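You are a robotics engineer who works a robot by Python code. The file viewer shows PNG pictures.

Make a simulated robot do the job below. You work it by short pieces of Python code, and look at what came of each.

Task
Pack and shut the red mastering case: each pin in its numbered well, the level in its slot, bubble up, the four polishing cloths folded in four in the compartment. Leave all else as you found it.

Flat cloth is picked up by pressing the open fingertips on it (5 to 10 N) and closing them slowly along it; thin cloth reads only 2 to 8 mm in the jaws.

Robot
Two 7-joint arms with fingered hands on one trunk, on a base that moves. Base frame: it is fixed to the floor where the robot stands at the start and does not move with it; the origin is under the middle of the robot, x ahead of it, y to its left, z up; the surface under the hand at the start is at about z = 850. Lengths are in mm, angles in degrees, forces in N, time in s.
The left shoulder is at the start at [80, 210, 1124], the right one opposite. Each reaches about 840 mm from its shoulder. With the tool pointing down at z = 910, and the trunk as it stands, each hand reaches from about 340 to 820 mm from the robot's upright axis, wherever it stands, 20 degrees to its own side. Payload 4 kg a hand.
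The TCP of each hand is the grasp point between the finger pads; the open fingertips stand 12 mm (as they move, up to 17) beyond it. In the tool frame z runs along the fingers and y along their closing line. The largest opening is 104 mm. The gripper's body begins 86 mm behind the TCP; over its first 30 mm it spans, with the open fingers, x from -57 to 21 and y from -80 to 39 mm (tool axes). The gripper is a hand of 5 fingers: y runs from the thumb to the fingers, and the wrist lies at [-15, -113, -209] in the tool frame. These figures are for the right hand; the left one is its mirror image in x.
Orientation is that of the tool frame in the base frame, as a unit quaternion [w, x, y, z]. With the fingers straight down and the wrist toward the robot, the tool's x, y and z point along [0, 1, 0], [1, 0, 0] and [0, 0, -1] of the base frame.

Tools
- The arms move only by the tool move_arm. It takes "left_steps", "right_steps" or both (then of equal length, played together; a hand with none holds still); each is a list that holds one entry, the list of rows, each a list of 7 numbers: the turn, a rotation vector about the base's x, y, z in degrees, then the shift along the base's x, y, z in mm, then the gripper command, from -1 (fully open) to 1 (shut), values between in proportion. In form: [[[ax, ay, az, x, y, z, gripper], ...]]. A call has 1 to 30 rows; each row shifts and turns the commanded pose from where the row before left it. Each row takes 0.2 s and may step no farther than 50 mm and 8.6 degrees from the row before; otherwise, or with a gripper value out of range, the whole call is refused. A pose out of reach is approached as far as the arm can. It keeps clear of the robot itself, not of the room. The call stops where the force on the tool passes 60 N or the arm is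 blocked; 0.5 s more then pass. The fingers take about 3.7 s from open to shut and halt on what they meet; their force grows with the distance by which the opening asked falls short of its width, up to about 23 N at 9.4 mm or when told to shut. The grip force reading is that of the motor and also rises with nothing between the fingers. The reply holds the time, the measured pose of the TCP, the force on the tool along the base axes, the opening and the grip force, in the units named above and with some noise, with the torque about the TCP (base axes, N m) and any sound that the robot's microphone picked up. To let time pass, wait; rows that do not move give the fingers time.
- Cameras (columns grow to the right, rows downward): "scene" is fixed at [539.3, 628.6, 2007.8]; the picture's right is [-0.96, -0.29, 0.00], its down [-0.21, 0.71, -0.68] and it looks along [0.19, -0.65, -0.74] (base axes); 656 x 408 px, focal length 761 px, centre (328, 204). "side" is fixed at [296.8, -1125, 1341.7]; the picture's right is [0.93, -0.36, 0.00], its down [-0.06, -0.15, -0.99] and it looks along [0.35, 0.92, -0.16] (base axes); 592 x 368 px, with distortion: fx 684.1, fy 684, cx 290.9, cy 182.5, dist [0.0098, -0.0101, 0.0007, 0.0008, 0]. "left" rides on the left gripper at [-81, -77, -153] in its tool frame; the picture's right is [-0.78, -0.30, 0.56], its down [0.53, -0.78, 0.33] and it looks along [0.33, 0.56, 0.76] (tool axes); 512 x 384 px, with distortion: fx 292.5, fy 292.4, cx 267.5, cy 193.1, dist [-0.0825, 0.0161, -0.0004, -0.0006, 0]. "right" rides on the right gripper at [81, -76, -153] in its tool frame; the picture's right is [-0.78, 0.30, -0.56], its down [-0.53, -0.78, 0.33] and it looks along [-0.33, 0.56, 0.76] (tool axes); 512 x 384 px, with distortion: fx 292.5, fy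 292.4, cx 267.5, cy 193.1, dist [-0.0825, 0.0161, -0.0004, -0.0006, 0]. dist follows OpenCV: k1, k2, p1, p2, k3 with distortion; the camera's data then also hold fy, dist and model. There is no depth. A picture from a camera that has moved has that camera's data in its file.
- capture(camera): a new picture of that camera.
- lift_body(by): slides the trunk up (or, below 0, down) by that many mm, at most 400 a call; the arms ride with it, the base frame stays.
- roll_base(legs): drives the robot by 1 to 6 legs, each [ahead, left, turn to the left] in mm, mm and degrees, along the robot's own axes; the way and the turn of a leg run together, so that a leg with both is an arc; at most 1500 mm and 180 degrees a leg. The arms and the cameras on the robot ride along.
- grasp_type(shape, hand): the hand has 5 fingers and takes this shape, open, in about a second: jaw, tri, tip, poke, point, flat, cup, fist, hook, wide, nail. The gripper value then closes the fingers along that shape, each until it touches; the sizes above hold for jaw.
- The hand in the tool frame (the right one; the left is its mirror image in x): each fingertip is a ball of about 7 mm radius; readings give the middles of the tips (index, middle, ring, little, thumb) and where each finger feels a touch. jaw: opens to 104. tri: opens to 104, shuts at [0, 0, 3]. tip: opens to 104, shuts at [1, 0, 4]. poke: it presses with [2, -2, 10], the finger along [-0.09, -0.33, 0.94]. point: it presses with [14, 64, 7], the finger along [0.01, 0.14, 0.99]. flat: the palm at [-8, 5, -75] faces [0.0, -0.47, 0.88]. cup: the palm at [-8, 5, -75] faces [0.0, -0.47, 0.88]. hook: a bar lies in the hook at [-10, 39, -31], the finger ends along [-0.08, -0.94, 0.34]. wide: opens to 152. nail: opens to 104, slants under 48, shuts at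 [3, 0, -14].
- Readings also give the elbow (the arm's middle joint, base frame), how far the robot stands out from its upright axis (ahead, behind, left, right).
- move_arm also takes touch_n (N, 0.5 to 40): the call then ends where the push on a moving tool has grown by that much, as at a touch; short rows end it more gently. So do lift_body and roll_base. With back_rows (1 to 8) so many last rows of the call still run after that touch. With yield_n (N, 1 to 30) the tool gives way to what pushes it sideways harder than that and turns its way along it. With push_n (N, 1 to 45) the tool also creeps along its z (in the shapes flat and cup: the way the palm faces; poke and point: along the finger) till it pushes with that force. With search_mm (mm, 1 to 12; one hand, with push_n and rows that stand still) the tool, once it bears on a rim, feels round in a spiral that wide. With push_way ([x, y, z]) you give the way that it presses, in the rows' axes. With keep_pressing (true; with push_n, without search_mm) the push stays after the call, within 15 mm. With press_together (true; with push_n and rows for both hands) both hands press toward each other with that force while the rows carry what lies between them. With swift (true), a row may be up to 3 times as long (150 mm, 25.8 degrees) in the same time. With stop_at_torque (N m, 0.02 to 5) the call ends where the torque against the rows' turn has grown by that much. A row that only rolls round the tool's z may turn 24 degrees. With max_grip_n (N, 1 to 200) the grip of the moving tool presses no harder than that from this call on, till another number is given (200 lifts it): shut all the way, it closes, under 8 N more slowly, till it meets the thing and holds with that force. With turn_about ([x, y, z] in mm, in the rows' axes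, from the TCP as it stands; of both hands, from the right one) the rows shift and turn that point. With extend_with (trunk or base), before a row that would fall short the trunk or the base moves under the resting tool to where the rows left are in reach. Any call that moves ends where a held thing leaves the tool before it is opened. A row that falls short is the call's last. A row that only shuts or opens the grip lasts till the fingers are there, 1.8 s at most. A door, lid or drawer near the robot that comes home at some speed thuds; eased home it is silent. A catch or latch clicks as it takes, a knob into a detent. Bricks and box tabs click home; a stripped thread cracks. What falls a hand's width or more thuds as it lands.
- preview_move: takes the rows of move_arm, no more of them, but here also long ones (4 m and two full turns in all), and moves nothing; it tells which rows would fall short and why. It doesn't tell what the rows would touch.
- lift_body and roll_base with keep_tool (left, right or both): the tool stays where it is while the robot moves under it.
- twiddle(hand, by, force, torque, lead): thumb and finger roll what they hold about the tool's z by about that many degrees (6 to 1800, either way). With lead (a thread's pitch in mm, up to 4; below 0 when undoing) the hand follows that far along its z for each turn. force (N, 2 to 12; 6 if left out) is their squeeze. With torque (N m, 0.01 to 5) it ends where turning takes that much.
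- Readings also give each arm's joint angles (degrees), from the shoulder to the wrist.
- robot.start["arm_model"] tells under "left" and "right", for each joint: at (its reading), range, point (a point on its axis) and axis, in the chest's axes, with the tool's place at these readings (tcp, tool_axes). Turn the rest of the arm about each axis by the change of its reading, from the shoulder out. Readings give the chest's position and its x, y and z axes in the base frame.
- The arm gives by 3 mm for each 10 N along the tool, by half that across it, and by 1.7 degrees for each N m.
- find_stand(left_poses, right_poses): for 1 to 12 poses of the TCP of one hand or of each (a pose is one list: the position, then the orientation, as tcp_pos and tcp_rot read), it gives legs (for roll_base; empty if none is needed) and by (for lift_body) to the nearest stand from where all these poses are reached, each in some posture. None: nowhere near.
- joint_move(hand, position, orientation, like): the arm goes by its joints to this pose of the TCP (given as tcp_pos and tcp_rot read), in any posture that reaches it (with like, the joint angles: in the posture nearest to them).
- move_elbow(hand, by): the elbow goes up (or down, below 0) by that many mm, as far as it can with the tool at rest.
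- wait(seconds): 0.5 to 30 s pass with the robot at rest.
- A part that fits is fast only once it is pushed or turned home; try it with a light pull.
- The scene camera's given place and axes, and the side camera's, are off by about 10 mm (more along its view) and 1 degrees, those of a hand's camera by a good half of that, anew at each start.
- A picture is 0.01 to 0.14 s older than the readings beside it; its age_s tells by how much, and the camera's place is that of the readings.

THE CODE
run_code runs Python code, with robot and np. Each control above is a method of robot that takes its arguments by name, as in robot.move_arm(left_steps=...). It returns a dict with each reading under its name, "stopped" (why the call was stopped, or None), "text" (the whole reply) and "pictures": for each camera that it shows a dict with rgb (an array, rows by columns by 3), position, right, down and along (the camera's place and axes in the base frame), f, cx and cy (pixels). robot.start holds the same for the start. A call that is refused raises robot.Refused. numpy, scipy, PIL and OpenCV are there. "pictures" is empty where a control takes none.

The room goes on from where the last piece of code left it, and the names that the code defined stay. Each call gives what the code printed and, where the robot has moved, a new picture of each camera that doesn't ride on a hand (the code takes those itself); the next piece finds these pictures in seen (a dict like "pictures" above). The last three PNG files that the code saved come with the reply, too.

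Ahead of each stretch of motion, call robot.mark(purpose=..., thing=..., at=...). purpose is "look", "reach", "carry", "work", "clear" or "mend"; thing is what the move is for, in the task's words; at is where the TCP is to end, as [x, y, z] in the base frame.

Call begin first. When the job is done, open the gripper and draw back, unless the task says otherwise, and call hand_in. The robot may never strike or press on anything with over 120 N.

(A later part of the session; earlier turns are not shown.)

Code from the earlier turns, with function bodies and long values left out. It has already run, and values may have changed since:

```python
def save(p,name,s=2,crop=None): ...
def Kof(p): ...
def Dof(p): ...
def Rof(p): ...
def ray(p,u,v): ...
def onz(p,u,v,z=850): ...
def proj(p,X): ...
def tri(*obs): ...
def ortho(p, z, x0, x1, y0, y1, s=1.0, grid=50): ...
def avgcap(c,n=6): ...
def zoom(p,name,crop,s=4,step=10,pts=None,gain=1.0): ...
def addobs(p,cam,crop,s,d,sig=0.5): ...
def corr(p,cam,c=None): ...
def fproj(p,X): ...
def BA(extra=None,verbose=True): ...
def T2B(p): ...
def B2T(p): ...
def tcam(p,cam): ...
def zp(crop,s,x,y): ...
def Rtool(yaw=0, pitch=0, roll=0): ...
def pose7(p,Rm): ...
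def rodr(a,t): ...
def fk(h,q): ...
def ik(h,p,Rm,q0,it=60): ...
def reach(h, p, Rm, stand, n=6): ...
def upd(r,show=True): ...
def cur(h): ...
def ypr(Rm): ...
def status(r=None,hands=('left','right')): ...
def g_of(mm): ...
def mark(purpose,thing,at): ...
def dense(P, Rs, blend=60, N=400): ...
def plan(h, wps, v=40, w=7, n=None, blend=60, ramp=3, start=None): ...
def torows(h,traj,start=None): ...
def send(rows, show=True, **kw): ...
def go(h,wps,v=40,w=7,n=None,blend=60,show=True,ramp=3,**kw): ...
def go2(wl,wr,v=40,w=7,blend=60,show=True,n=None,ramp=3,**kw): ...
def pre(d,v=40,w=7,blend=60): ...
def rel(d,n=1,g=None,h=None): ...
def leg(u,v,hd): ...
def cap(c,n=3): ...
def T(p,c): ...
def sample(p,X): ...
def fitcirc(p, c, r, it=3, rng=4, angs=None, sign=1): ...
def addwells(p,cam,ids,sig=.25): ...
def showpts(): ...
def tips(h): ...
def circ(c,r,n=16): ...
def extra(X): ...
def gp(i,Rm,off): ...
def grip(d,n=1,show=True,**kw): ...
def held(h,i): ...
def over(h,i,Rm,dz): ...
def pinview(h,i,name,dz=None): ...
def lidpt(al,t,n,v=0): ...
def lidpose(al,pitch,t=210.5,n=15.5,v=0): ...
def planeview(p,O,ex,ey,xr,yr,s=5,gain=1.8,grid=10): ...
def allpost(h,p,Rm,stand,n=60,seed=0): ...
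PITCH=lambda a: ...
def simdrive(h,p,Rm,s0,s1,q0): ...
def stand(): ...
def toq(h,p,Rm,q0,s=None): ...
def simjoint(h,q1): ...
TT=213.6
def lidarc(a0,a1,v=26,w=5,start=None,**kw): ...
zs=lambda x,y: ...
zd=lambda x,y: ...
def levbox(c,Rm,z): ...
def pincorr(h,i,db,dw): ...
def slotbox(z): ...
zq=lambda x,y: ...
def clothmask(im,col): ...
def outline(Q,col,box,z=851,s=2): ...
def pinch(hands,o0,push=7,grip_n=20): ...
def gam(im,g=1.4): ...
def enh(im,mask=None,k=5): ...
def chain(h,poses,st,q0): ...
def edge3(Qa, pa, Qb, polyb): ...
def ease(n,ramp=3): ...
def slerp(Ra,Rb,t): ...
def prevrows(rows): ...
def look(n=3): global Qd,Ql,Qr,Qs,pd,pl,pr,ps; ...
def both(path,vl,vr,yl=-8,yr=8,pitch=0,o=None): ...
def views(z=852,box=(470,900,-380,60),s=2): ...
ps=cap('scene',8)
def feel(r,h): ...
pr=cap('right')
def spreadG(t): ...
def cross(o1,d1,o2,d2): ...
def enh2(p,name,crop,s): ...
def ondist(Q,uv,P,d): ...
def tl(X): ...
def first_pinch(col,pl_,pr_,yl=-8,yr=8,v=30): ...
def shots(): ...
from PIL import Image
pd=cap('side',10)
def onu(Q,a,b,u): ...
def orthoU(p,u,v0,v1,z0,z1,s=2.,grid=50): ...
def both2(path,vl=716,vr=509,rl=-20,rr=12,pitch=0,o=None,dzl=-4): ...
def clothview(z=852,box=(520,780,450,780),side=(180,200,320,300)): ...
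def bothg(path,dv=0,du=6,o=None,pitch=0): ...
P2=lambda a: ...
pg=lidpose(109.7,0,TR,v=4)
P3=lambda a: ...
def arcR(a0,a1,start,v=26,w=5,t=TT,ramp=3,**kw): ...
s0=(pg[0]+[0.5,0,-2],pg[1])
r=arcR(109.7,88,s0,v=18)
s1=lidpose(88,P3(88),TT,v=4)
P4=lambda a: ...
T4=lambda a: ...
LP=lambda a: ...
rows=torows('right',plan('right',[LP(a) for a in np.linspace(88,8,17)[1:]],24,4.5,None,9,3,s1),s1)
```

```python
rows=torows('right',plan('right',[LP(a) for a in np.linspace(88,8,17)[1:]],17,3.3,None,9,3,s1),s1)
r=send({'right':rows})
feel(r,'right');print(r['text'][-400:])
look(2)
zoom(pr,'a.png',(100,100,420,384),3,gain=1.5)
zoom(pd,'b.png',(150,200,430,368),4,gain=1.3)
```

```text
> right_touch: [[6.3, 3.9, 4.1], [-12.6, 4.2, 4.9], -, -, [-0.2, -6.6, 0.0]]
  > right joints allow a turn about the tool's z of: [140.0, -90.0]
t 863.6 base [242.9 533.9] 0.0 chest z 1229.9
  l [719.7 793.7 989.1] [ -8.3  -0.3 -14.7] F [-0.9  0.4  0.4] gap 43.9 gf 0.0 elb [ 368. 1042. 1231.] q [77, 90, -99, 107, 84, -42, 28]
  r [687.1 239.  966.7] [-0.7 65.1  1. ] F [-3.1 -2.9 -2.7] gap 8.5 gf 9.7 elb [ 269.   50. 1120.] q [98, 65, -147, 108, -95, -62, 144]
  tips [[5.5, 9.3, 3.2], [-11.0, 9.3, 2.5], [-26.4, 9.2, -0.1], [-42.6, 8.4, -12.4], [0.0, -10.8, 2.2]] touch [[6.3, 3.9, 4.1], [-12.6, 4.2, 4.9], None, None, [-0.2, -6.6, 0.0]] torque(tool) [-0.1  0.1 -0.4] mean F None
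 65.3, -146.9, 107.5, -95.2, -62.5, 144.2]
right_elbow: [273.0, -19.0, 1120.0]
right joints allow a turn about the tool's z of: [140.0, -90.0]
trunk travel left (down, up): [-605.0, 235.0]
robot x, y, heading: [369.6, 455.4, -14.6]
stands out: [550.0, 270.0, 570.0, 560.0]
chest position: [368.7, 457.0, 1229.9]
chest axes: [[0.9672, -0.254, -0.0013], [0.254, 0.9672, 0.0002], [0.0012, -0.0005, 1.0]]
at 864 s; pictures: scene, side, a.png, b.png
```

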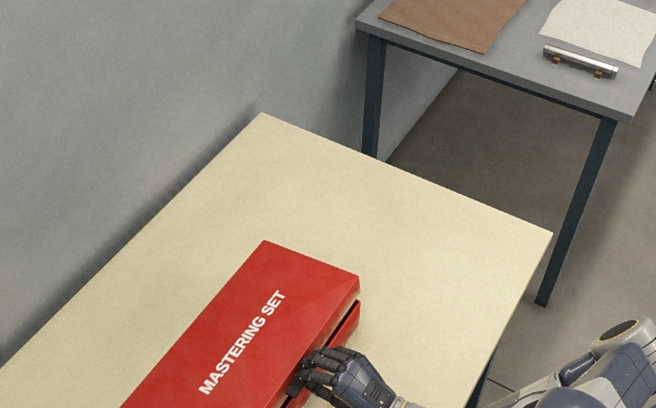

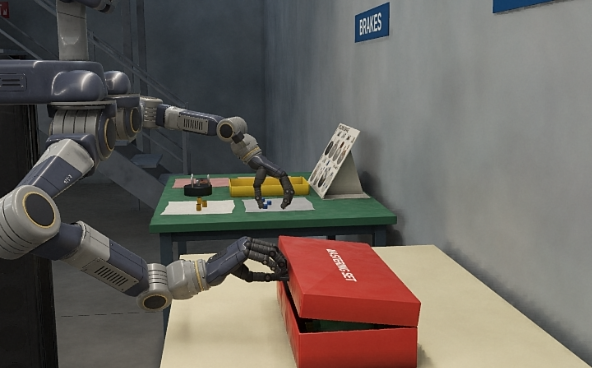

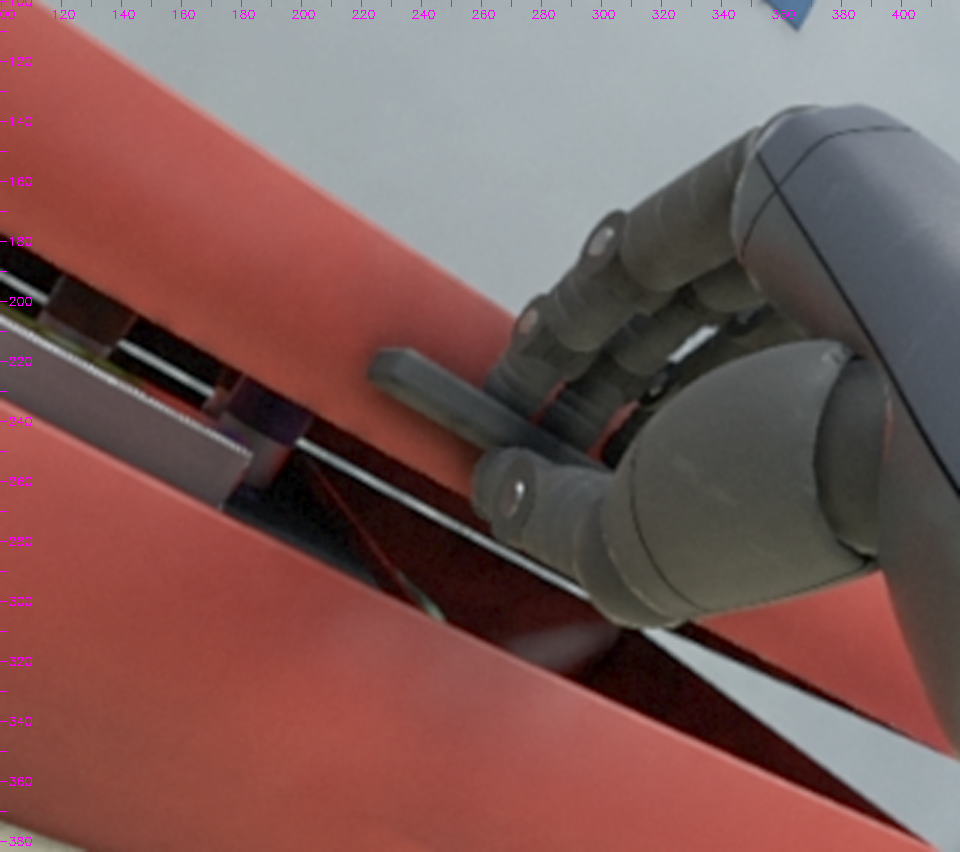

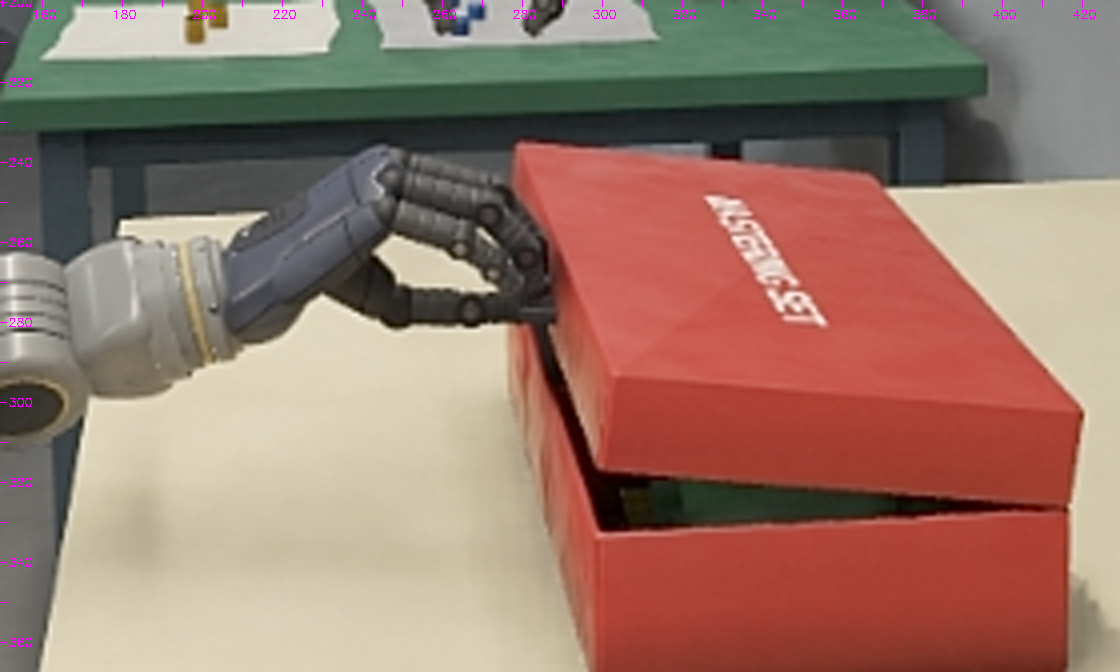

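```python
s2=LP(8)
rows=torows('right',plan('right',[lidpose(a,66,212,v=4) for a in (5,2,-0.3)],4.5,3,None,5,2,s2),s2)
print(len(rows),robot.preview_move(right_steps=[rows])['text'])
r=send({'right':rows},touch_n=10)
feel(r,'right');print(r['text'][:300]);print([k for k in r if 'sound' in k or 'heard' in k])
look(4)
zoom(pr,'a.png',(0,50,512,384),2,gain=1.5)
zoom(pd,'b.png',(230,230,430,368),6,gain=1.3)
```

```text
9 every row is in reach
right fingertips at the last pose, as now bent (base frame): [[731.0, 62.0, 942.0], [726.0, 46.0, 942.0], [720.0, 31.0, 943.0], [705.0, 19.0, 947.0], [720.0, 59.0, 924.0]]
  > right_touch: [[4.6, 5.9, 6.3], [-12.1, 8.2, 7.5], [-27.7, 3.8, 3.1], -, [0.1, -5.3, -0.6]]
  > right joints allow a turn about the tool's z of: [0.0, -120.0]
  > heard: thud
t 865.7 base [242.9 533.9] 0.0 chest z 1230.7
  l [719.  794.3 989.5] [ -8.3  -0.2 -14.8] F [-0.1  0.5  1.1] gap 43.9 gf 0.0 elb [ 369. 1042. 1231.] q [77, 90, -99, 106, 84, -42, 28]
  r [682.7 238.8 939.6] [-0.6 66.8  0.8] F [-3.6 -0.5  4.1] gap 7.8 gf 9.9 elb [ 240.   77. 1082.] q [105, 57, -147, 100, -108, -59, 150]
  tips [[5.5, 9.3, 3.2], [-9.8, 10.2, 3.4], [-28.1, 9.0, 0.3], [-42.6, 8.4, -12.4], [0.0, -10.8, 2.2]] touch [[4.6, 5.9, 6.3], [-12.1, 8.2, 7.5], [-27.7, 3.8, 3.1], None, [0.1, -5.3, -0.6]] torque(tool) [-0.1 -0.1 -0.1] mean F None
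clock: 865.7
left_tcp_pos: [896.0, 587.4, 989.5]
left_tcp_rot: [0.07, 0.826, 0.548, -0.108]
left_contact_force: [0.0, 0.5, 1.1]
left_ft_torque: [0.04, -0.17, 0.03]
left_finger_gap: 43.9
left_gripper_force: 0.0
left_shape: jaw
left_fingertips: [[-5.5, 29.1, 3.7], [12.2, 29.5, 3.4], [28.2, 30.4, 0.7],
['heard']
at 866 s; pictures: scene, side, a.png, b.png
```

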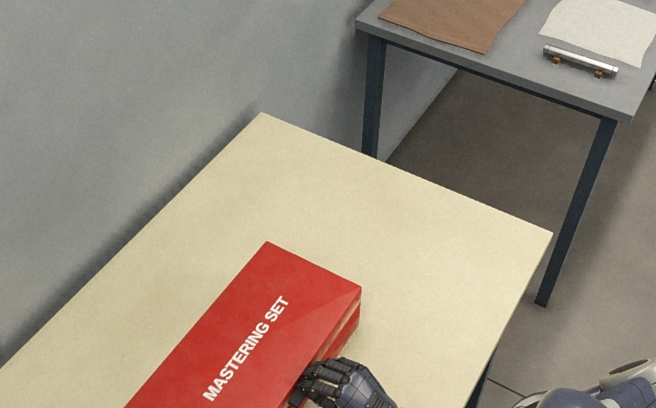

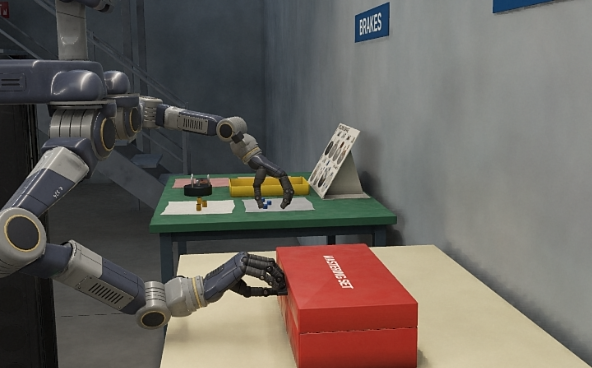

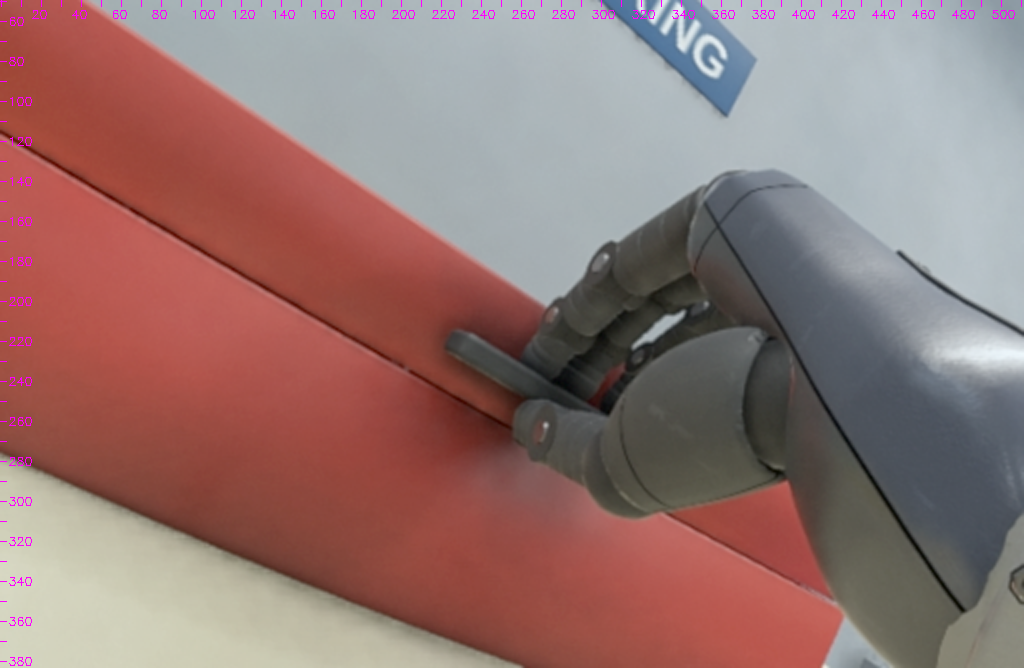

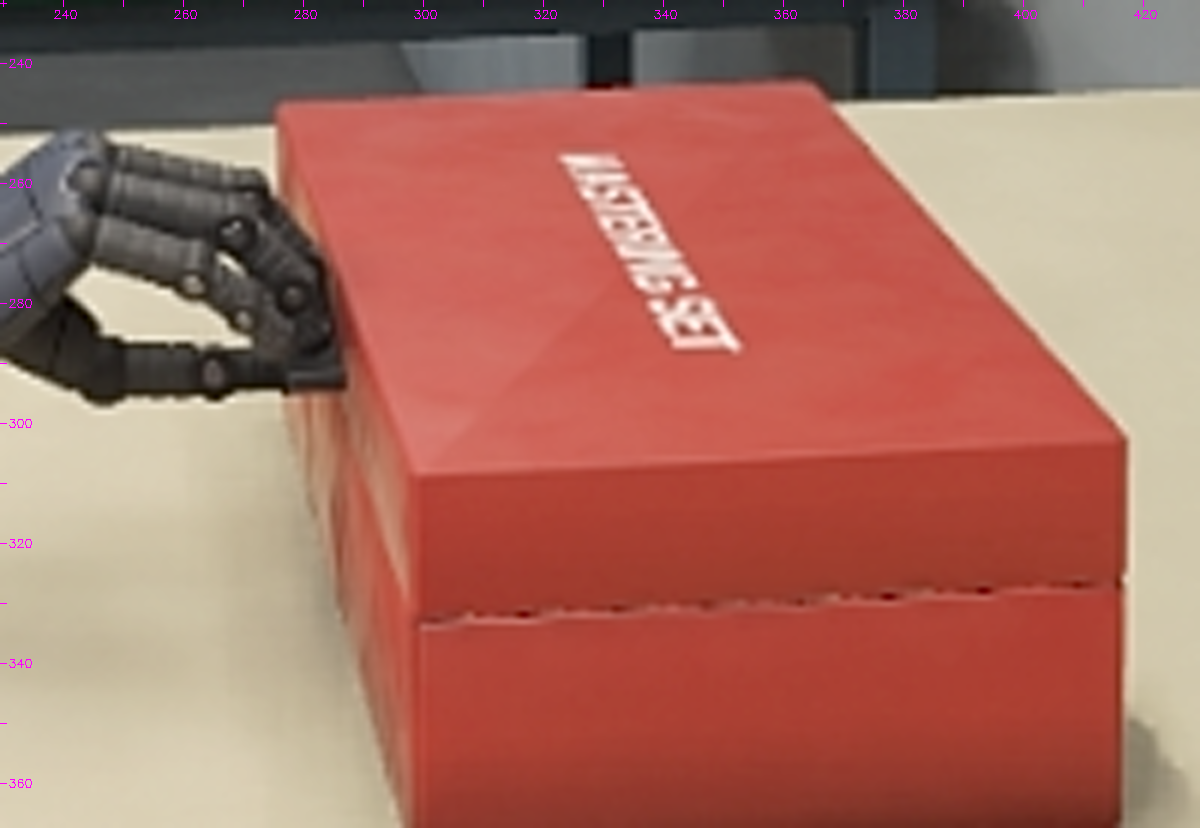

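```python
mark('clear','lid of the mastering case',(640,215,1060))
w=[((676,238,939),Rtool(0,65,0),26),((660,238,944),Rtool(0,58,0),26),((645,232,990),Rtool(0,35,0),70),((640,215,1060),Rtool(0,12,0),104)]
pre({'right':w},v=25,w=5,blend=15)
```

```text
14 rows: right hand would fall short: row 2, 3, 10, 12 (row 2: joint 1, 3 at its end (1 is at the shoulder); short by 9.0 mm and 2.0 degrees; another posture of the arm reaches the last pose; with extend_with the robot looks for a place from which the rows are in reach)
right fingertips at the last pose, as now bent (base frame): [[686.0, 49.0, 1054.0], [683.0, 34.0, 1055.0], [677.0, 17.0, 1057.0], [670.0, 3.0, 1069.0], [666.0, 49.0, 1051.0]]
at 866 s; pictures: scene, side
```

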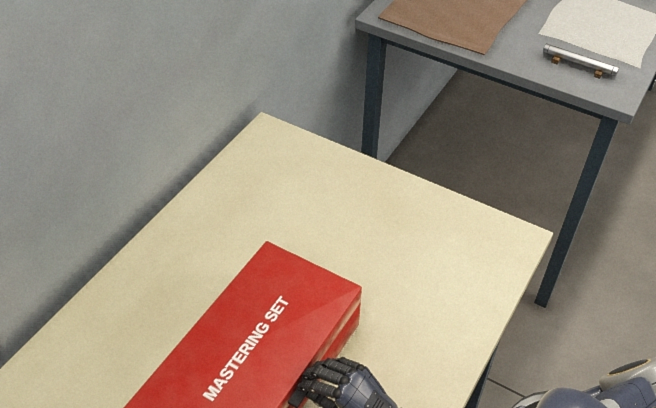

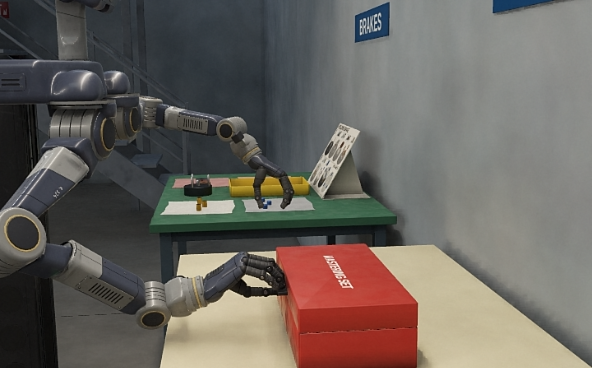

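```python
w=[((679,243,938),Rtool(0,64,0),24)]
rows=torows('right',plan('right',w,n=3))
print(robot.preview_move(right_steps=[rows])['text'])
```

```text
every row is in reach
right fingertips at the last pose, as now bent (base frame): [[728.0, 67.0, 940.0], [725.0, 52.0, 941.0], [717.0, 35.0, 941.0], [703.0, 23.0, 946.0], [717.0, 64.0, 923.0]]
at 866 s; pictures: scene, side
```

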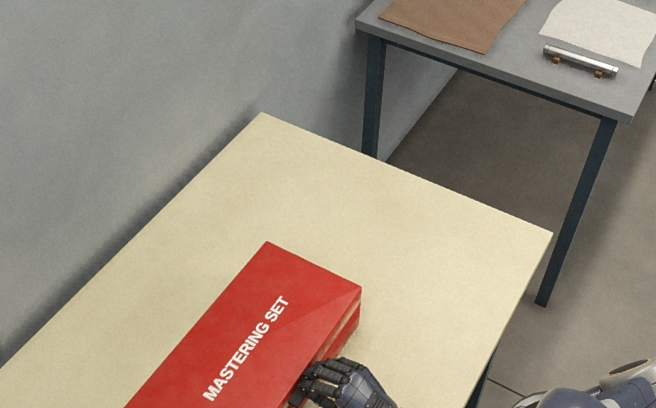

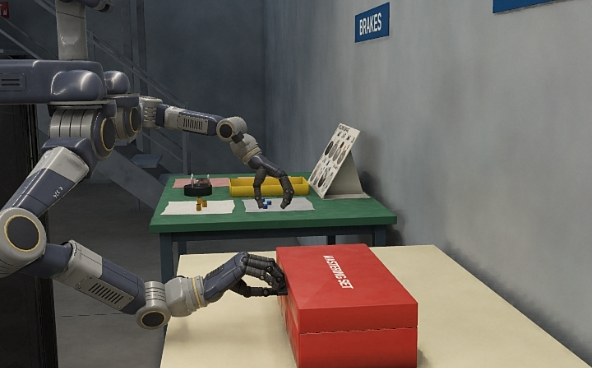

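```python
mark('clear','lid of the mastering case',(530,243,938))
rows=[[0]*6+[g_of(15)]]+torows('right',plan('right',[((679,243,938),Rtool(0,64,0),26)],n=3))
r=send({'right':rows});feel(r,'right')
if not r['stopped'] and r['right_finger_gap']>18:
    r=robot.roll_base(legs=[[-150,0,0]]);upd(r,True)
look(4)
shots()
zoom(pd,'c.png',(230,230,430,368),6,gain=1.3)
```

```text
> right_touch: [[10.6, 22.0, 11.8], [-9.9, 26.4, 10.1], -, -, -]
  > right joints allow a turn about the tool's z of: [0.0, -110.0]
t 868.4 base [242.8 533.8] 0.0 chest z 1230.1
  l [718.9 793.5 989.7] [ -8.3  -0.1 -14.7] F [-0.5  1.   0.9] gap 43.9 gf 0.0 elb [ 369. 1042. 1231.] q [77, 90, -99, 106, 84, -42, 28]
  r [679.2 240.2 933.9] [ 0.7 63.4 -0.7] F [-9.  -1.4 -1.8] gap 28.8 gf 0.1 elb [ 232.   77. 1084.] q [107, 58, -147, 103, -105, -55, 147]
  tips [[6.0, 20.7, 4.2], [-11.0, 22.3, 3.9], [-27.8, 20.7, -0.1], [-42.6, 23.7, -12.4], [-0.9, -21.2, 3.3]] touch [[10.6, 22.0, 11.8], [-9.9, 26.4, 10.1], None, None, None] torque(tool) [ 0.  -0.2 -0.1] mean F None
t 870.4 base [ 91.2 537.2] 0.0 chest z 1230.1
  l [570.2 794.3 989.2] [ -8.3  -0.3 -14.7] F [-0.3  0.   0.6] gap 43.9 gf 0.0 elb [ 219. 1042. 1231.] q [77, 90, -99, 106, 84, -42, 28]
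  r [532.8 241.8 933.9] [ 0.8 63.3 -0.6] F [ 3.2 -1.7 -4.1] gap 27.1 gf 0.1 elb [  84.   78. 1083.] q [107, 58, -147, 103, -105, -54, 147]
at 870 s; pictures: scene, side, a.png, b.png, c.png
```

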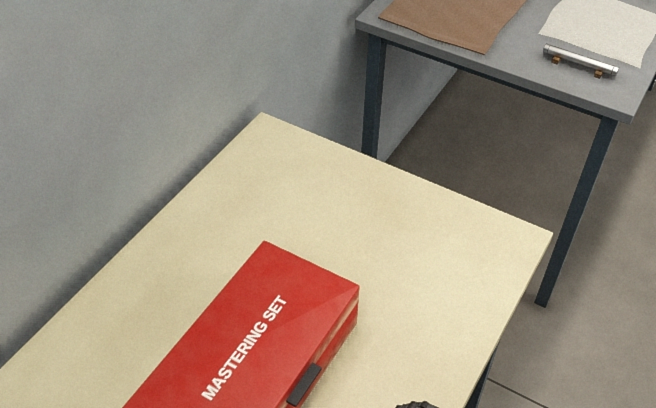

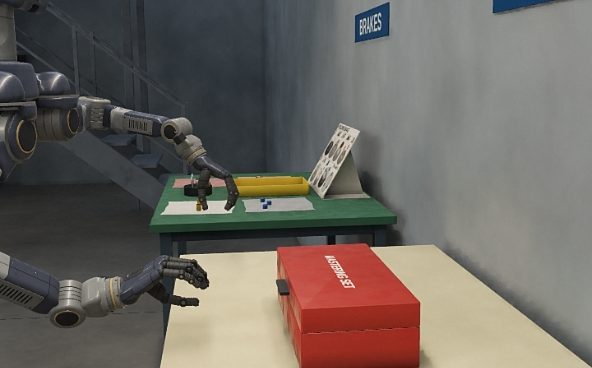

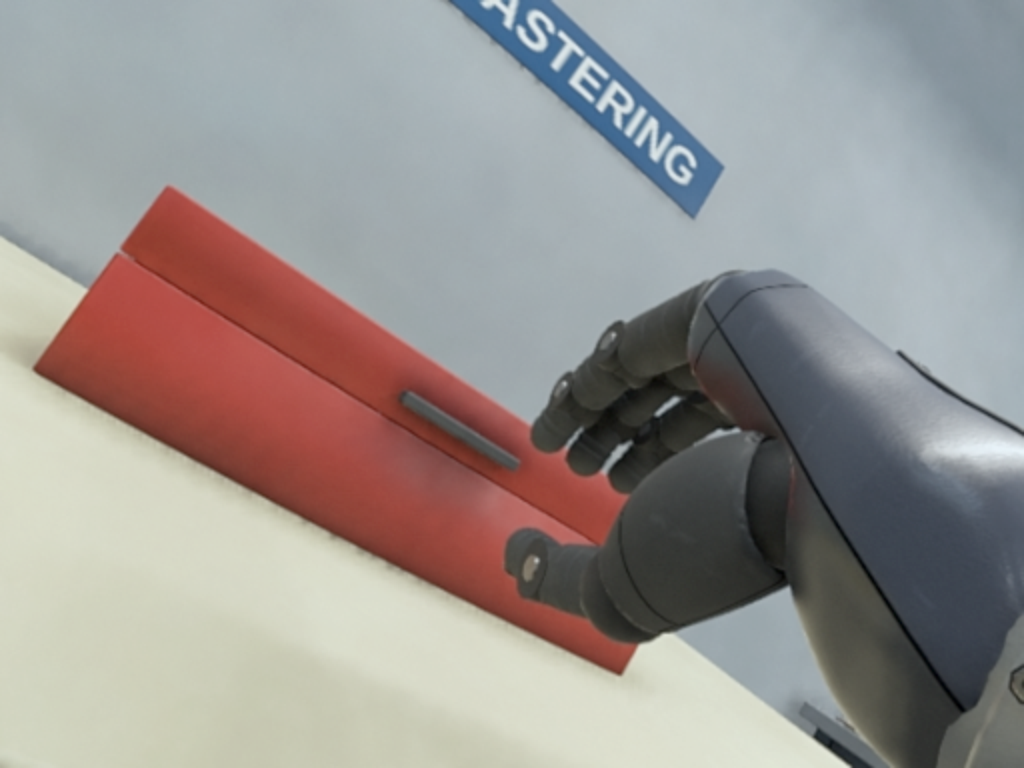

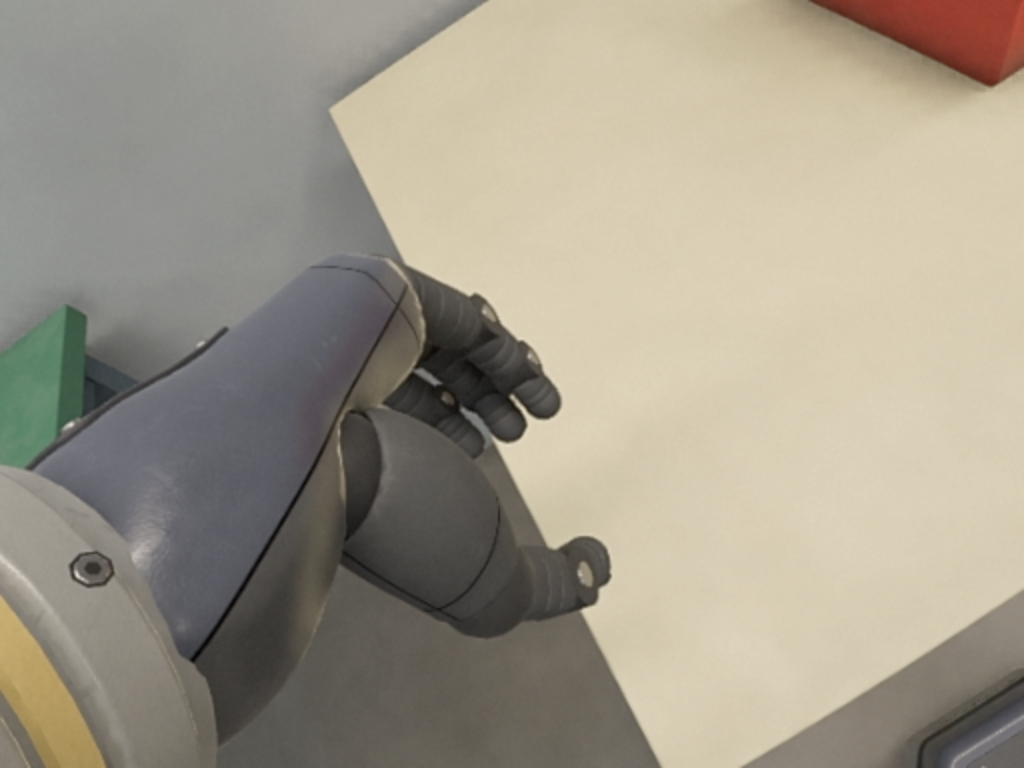

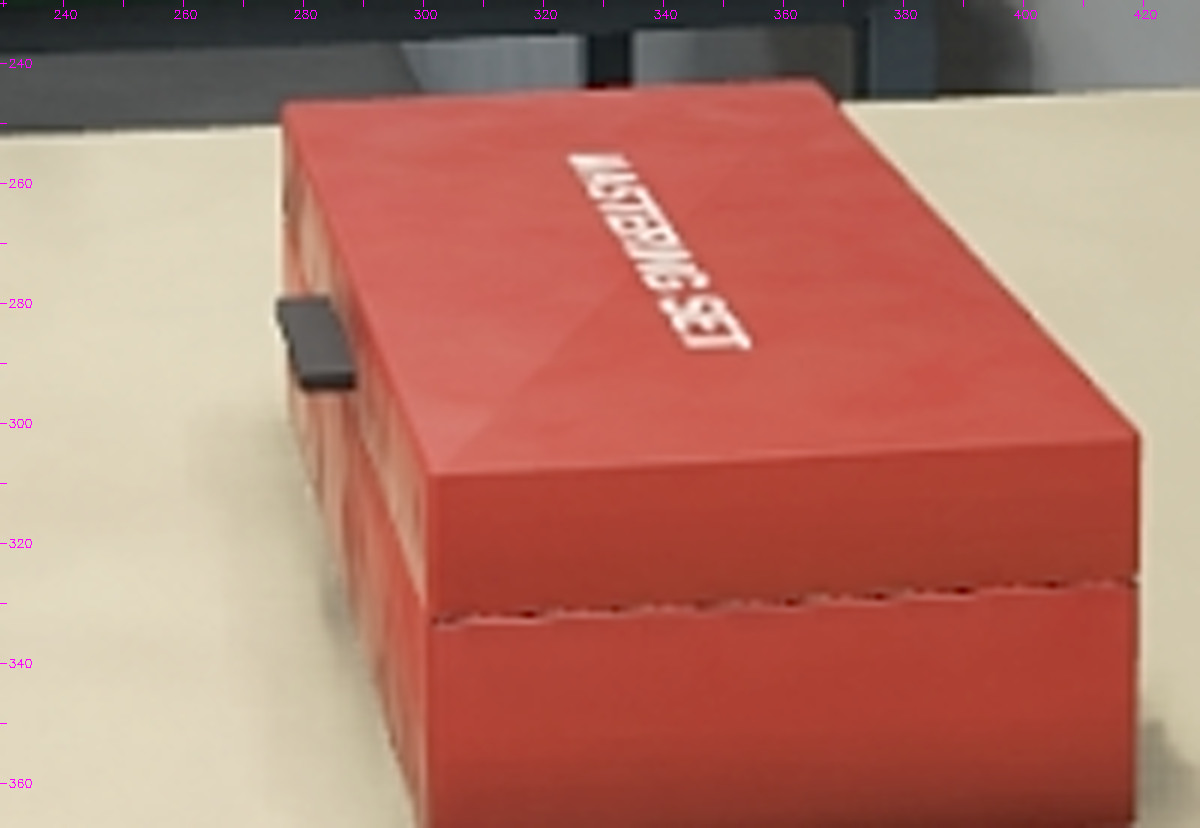

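```python
mark('clear','lid of the mastering case',cur('right')[0])
r=grip({'left':-1.,'right':-1.},1)
look(4)
sp=robot.start['pictures']
Image.fromarray(np.hstack([sp['scene']['rgb'],ps['rgb']])).save('a.png')
Image.fromarray(np.hstack([sp['side']['rgb'],pd['rgb']])).save('b.png')
```

```text
> left joints allow a turn about the tool's z of: [180.0, -160.0]
  > right joints allow a turn about the tool's z of: [0.0, -110.0]
t 872.7 base [ 91.3 537.4] 0.0 chest z 1230.1
  l [570.5 795.4 989.6] [ -8.3  -0.3 -14.7] F [0.4 1.  1.5] gap 99.8 gf 0.1 elb [ 218. 1043. 1231.] q [77, 90, -99, 106, 85, -42, 27]
  r [533.7 242.  933.5] [ 0.8 63.3 -0.6] F [ 3.  -1.2 -4.3] gap 96.6 gf 0.1 elb [  85.   78. 1083.] q [106, 57, -146, 103, -105, -54, 147]
at 873 s; pictures: scene, side, a.png, b.png
```

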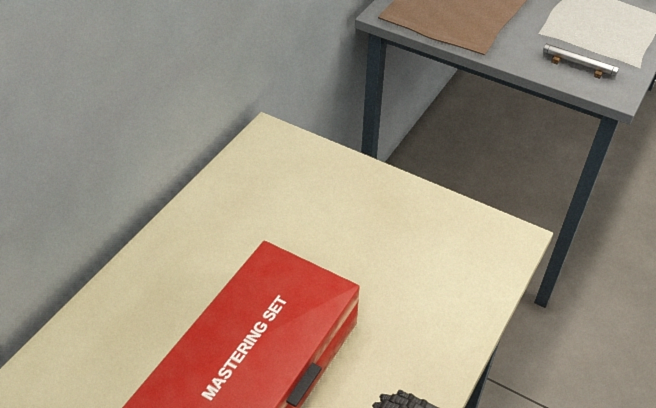

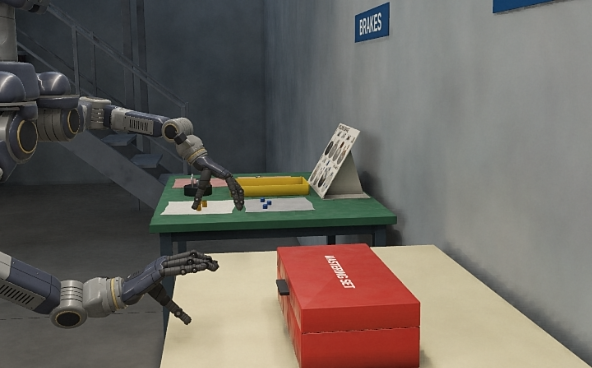

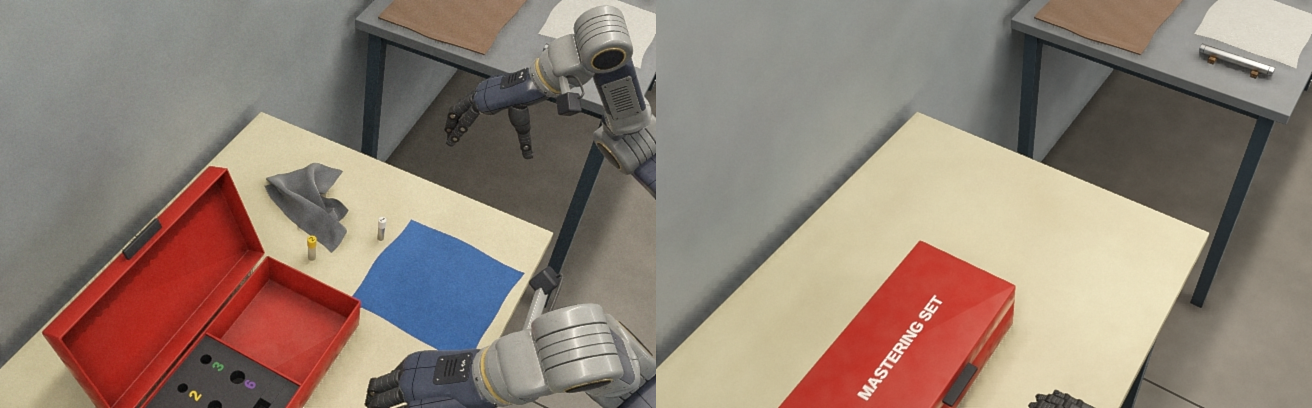

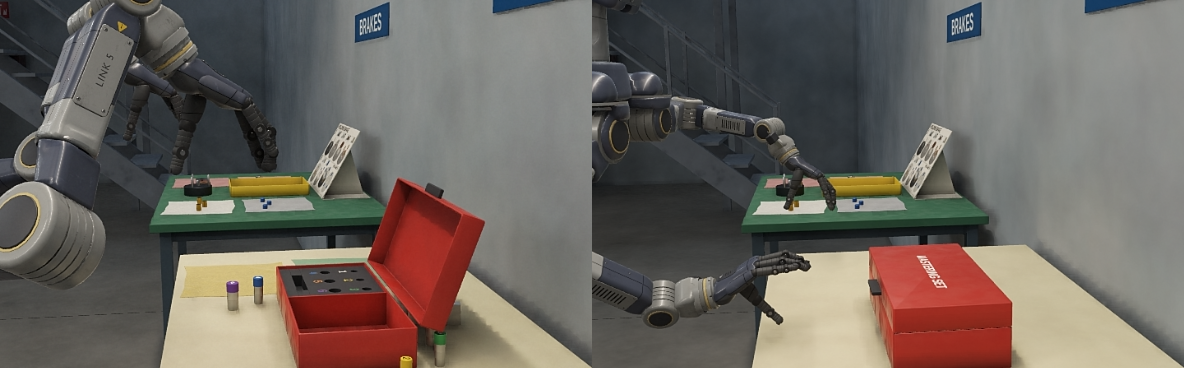

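Request:
hand_in()

```text
Handed in.
```

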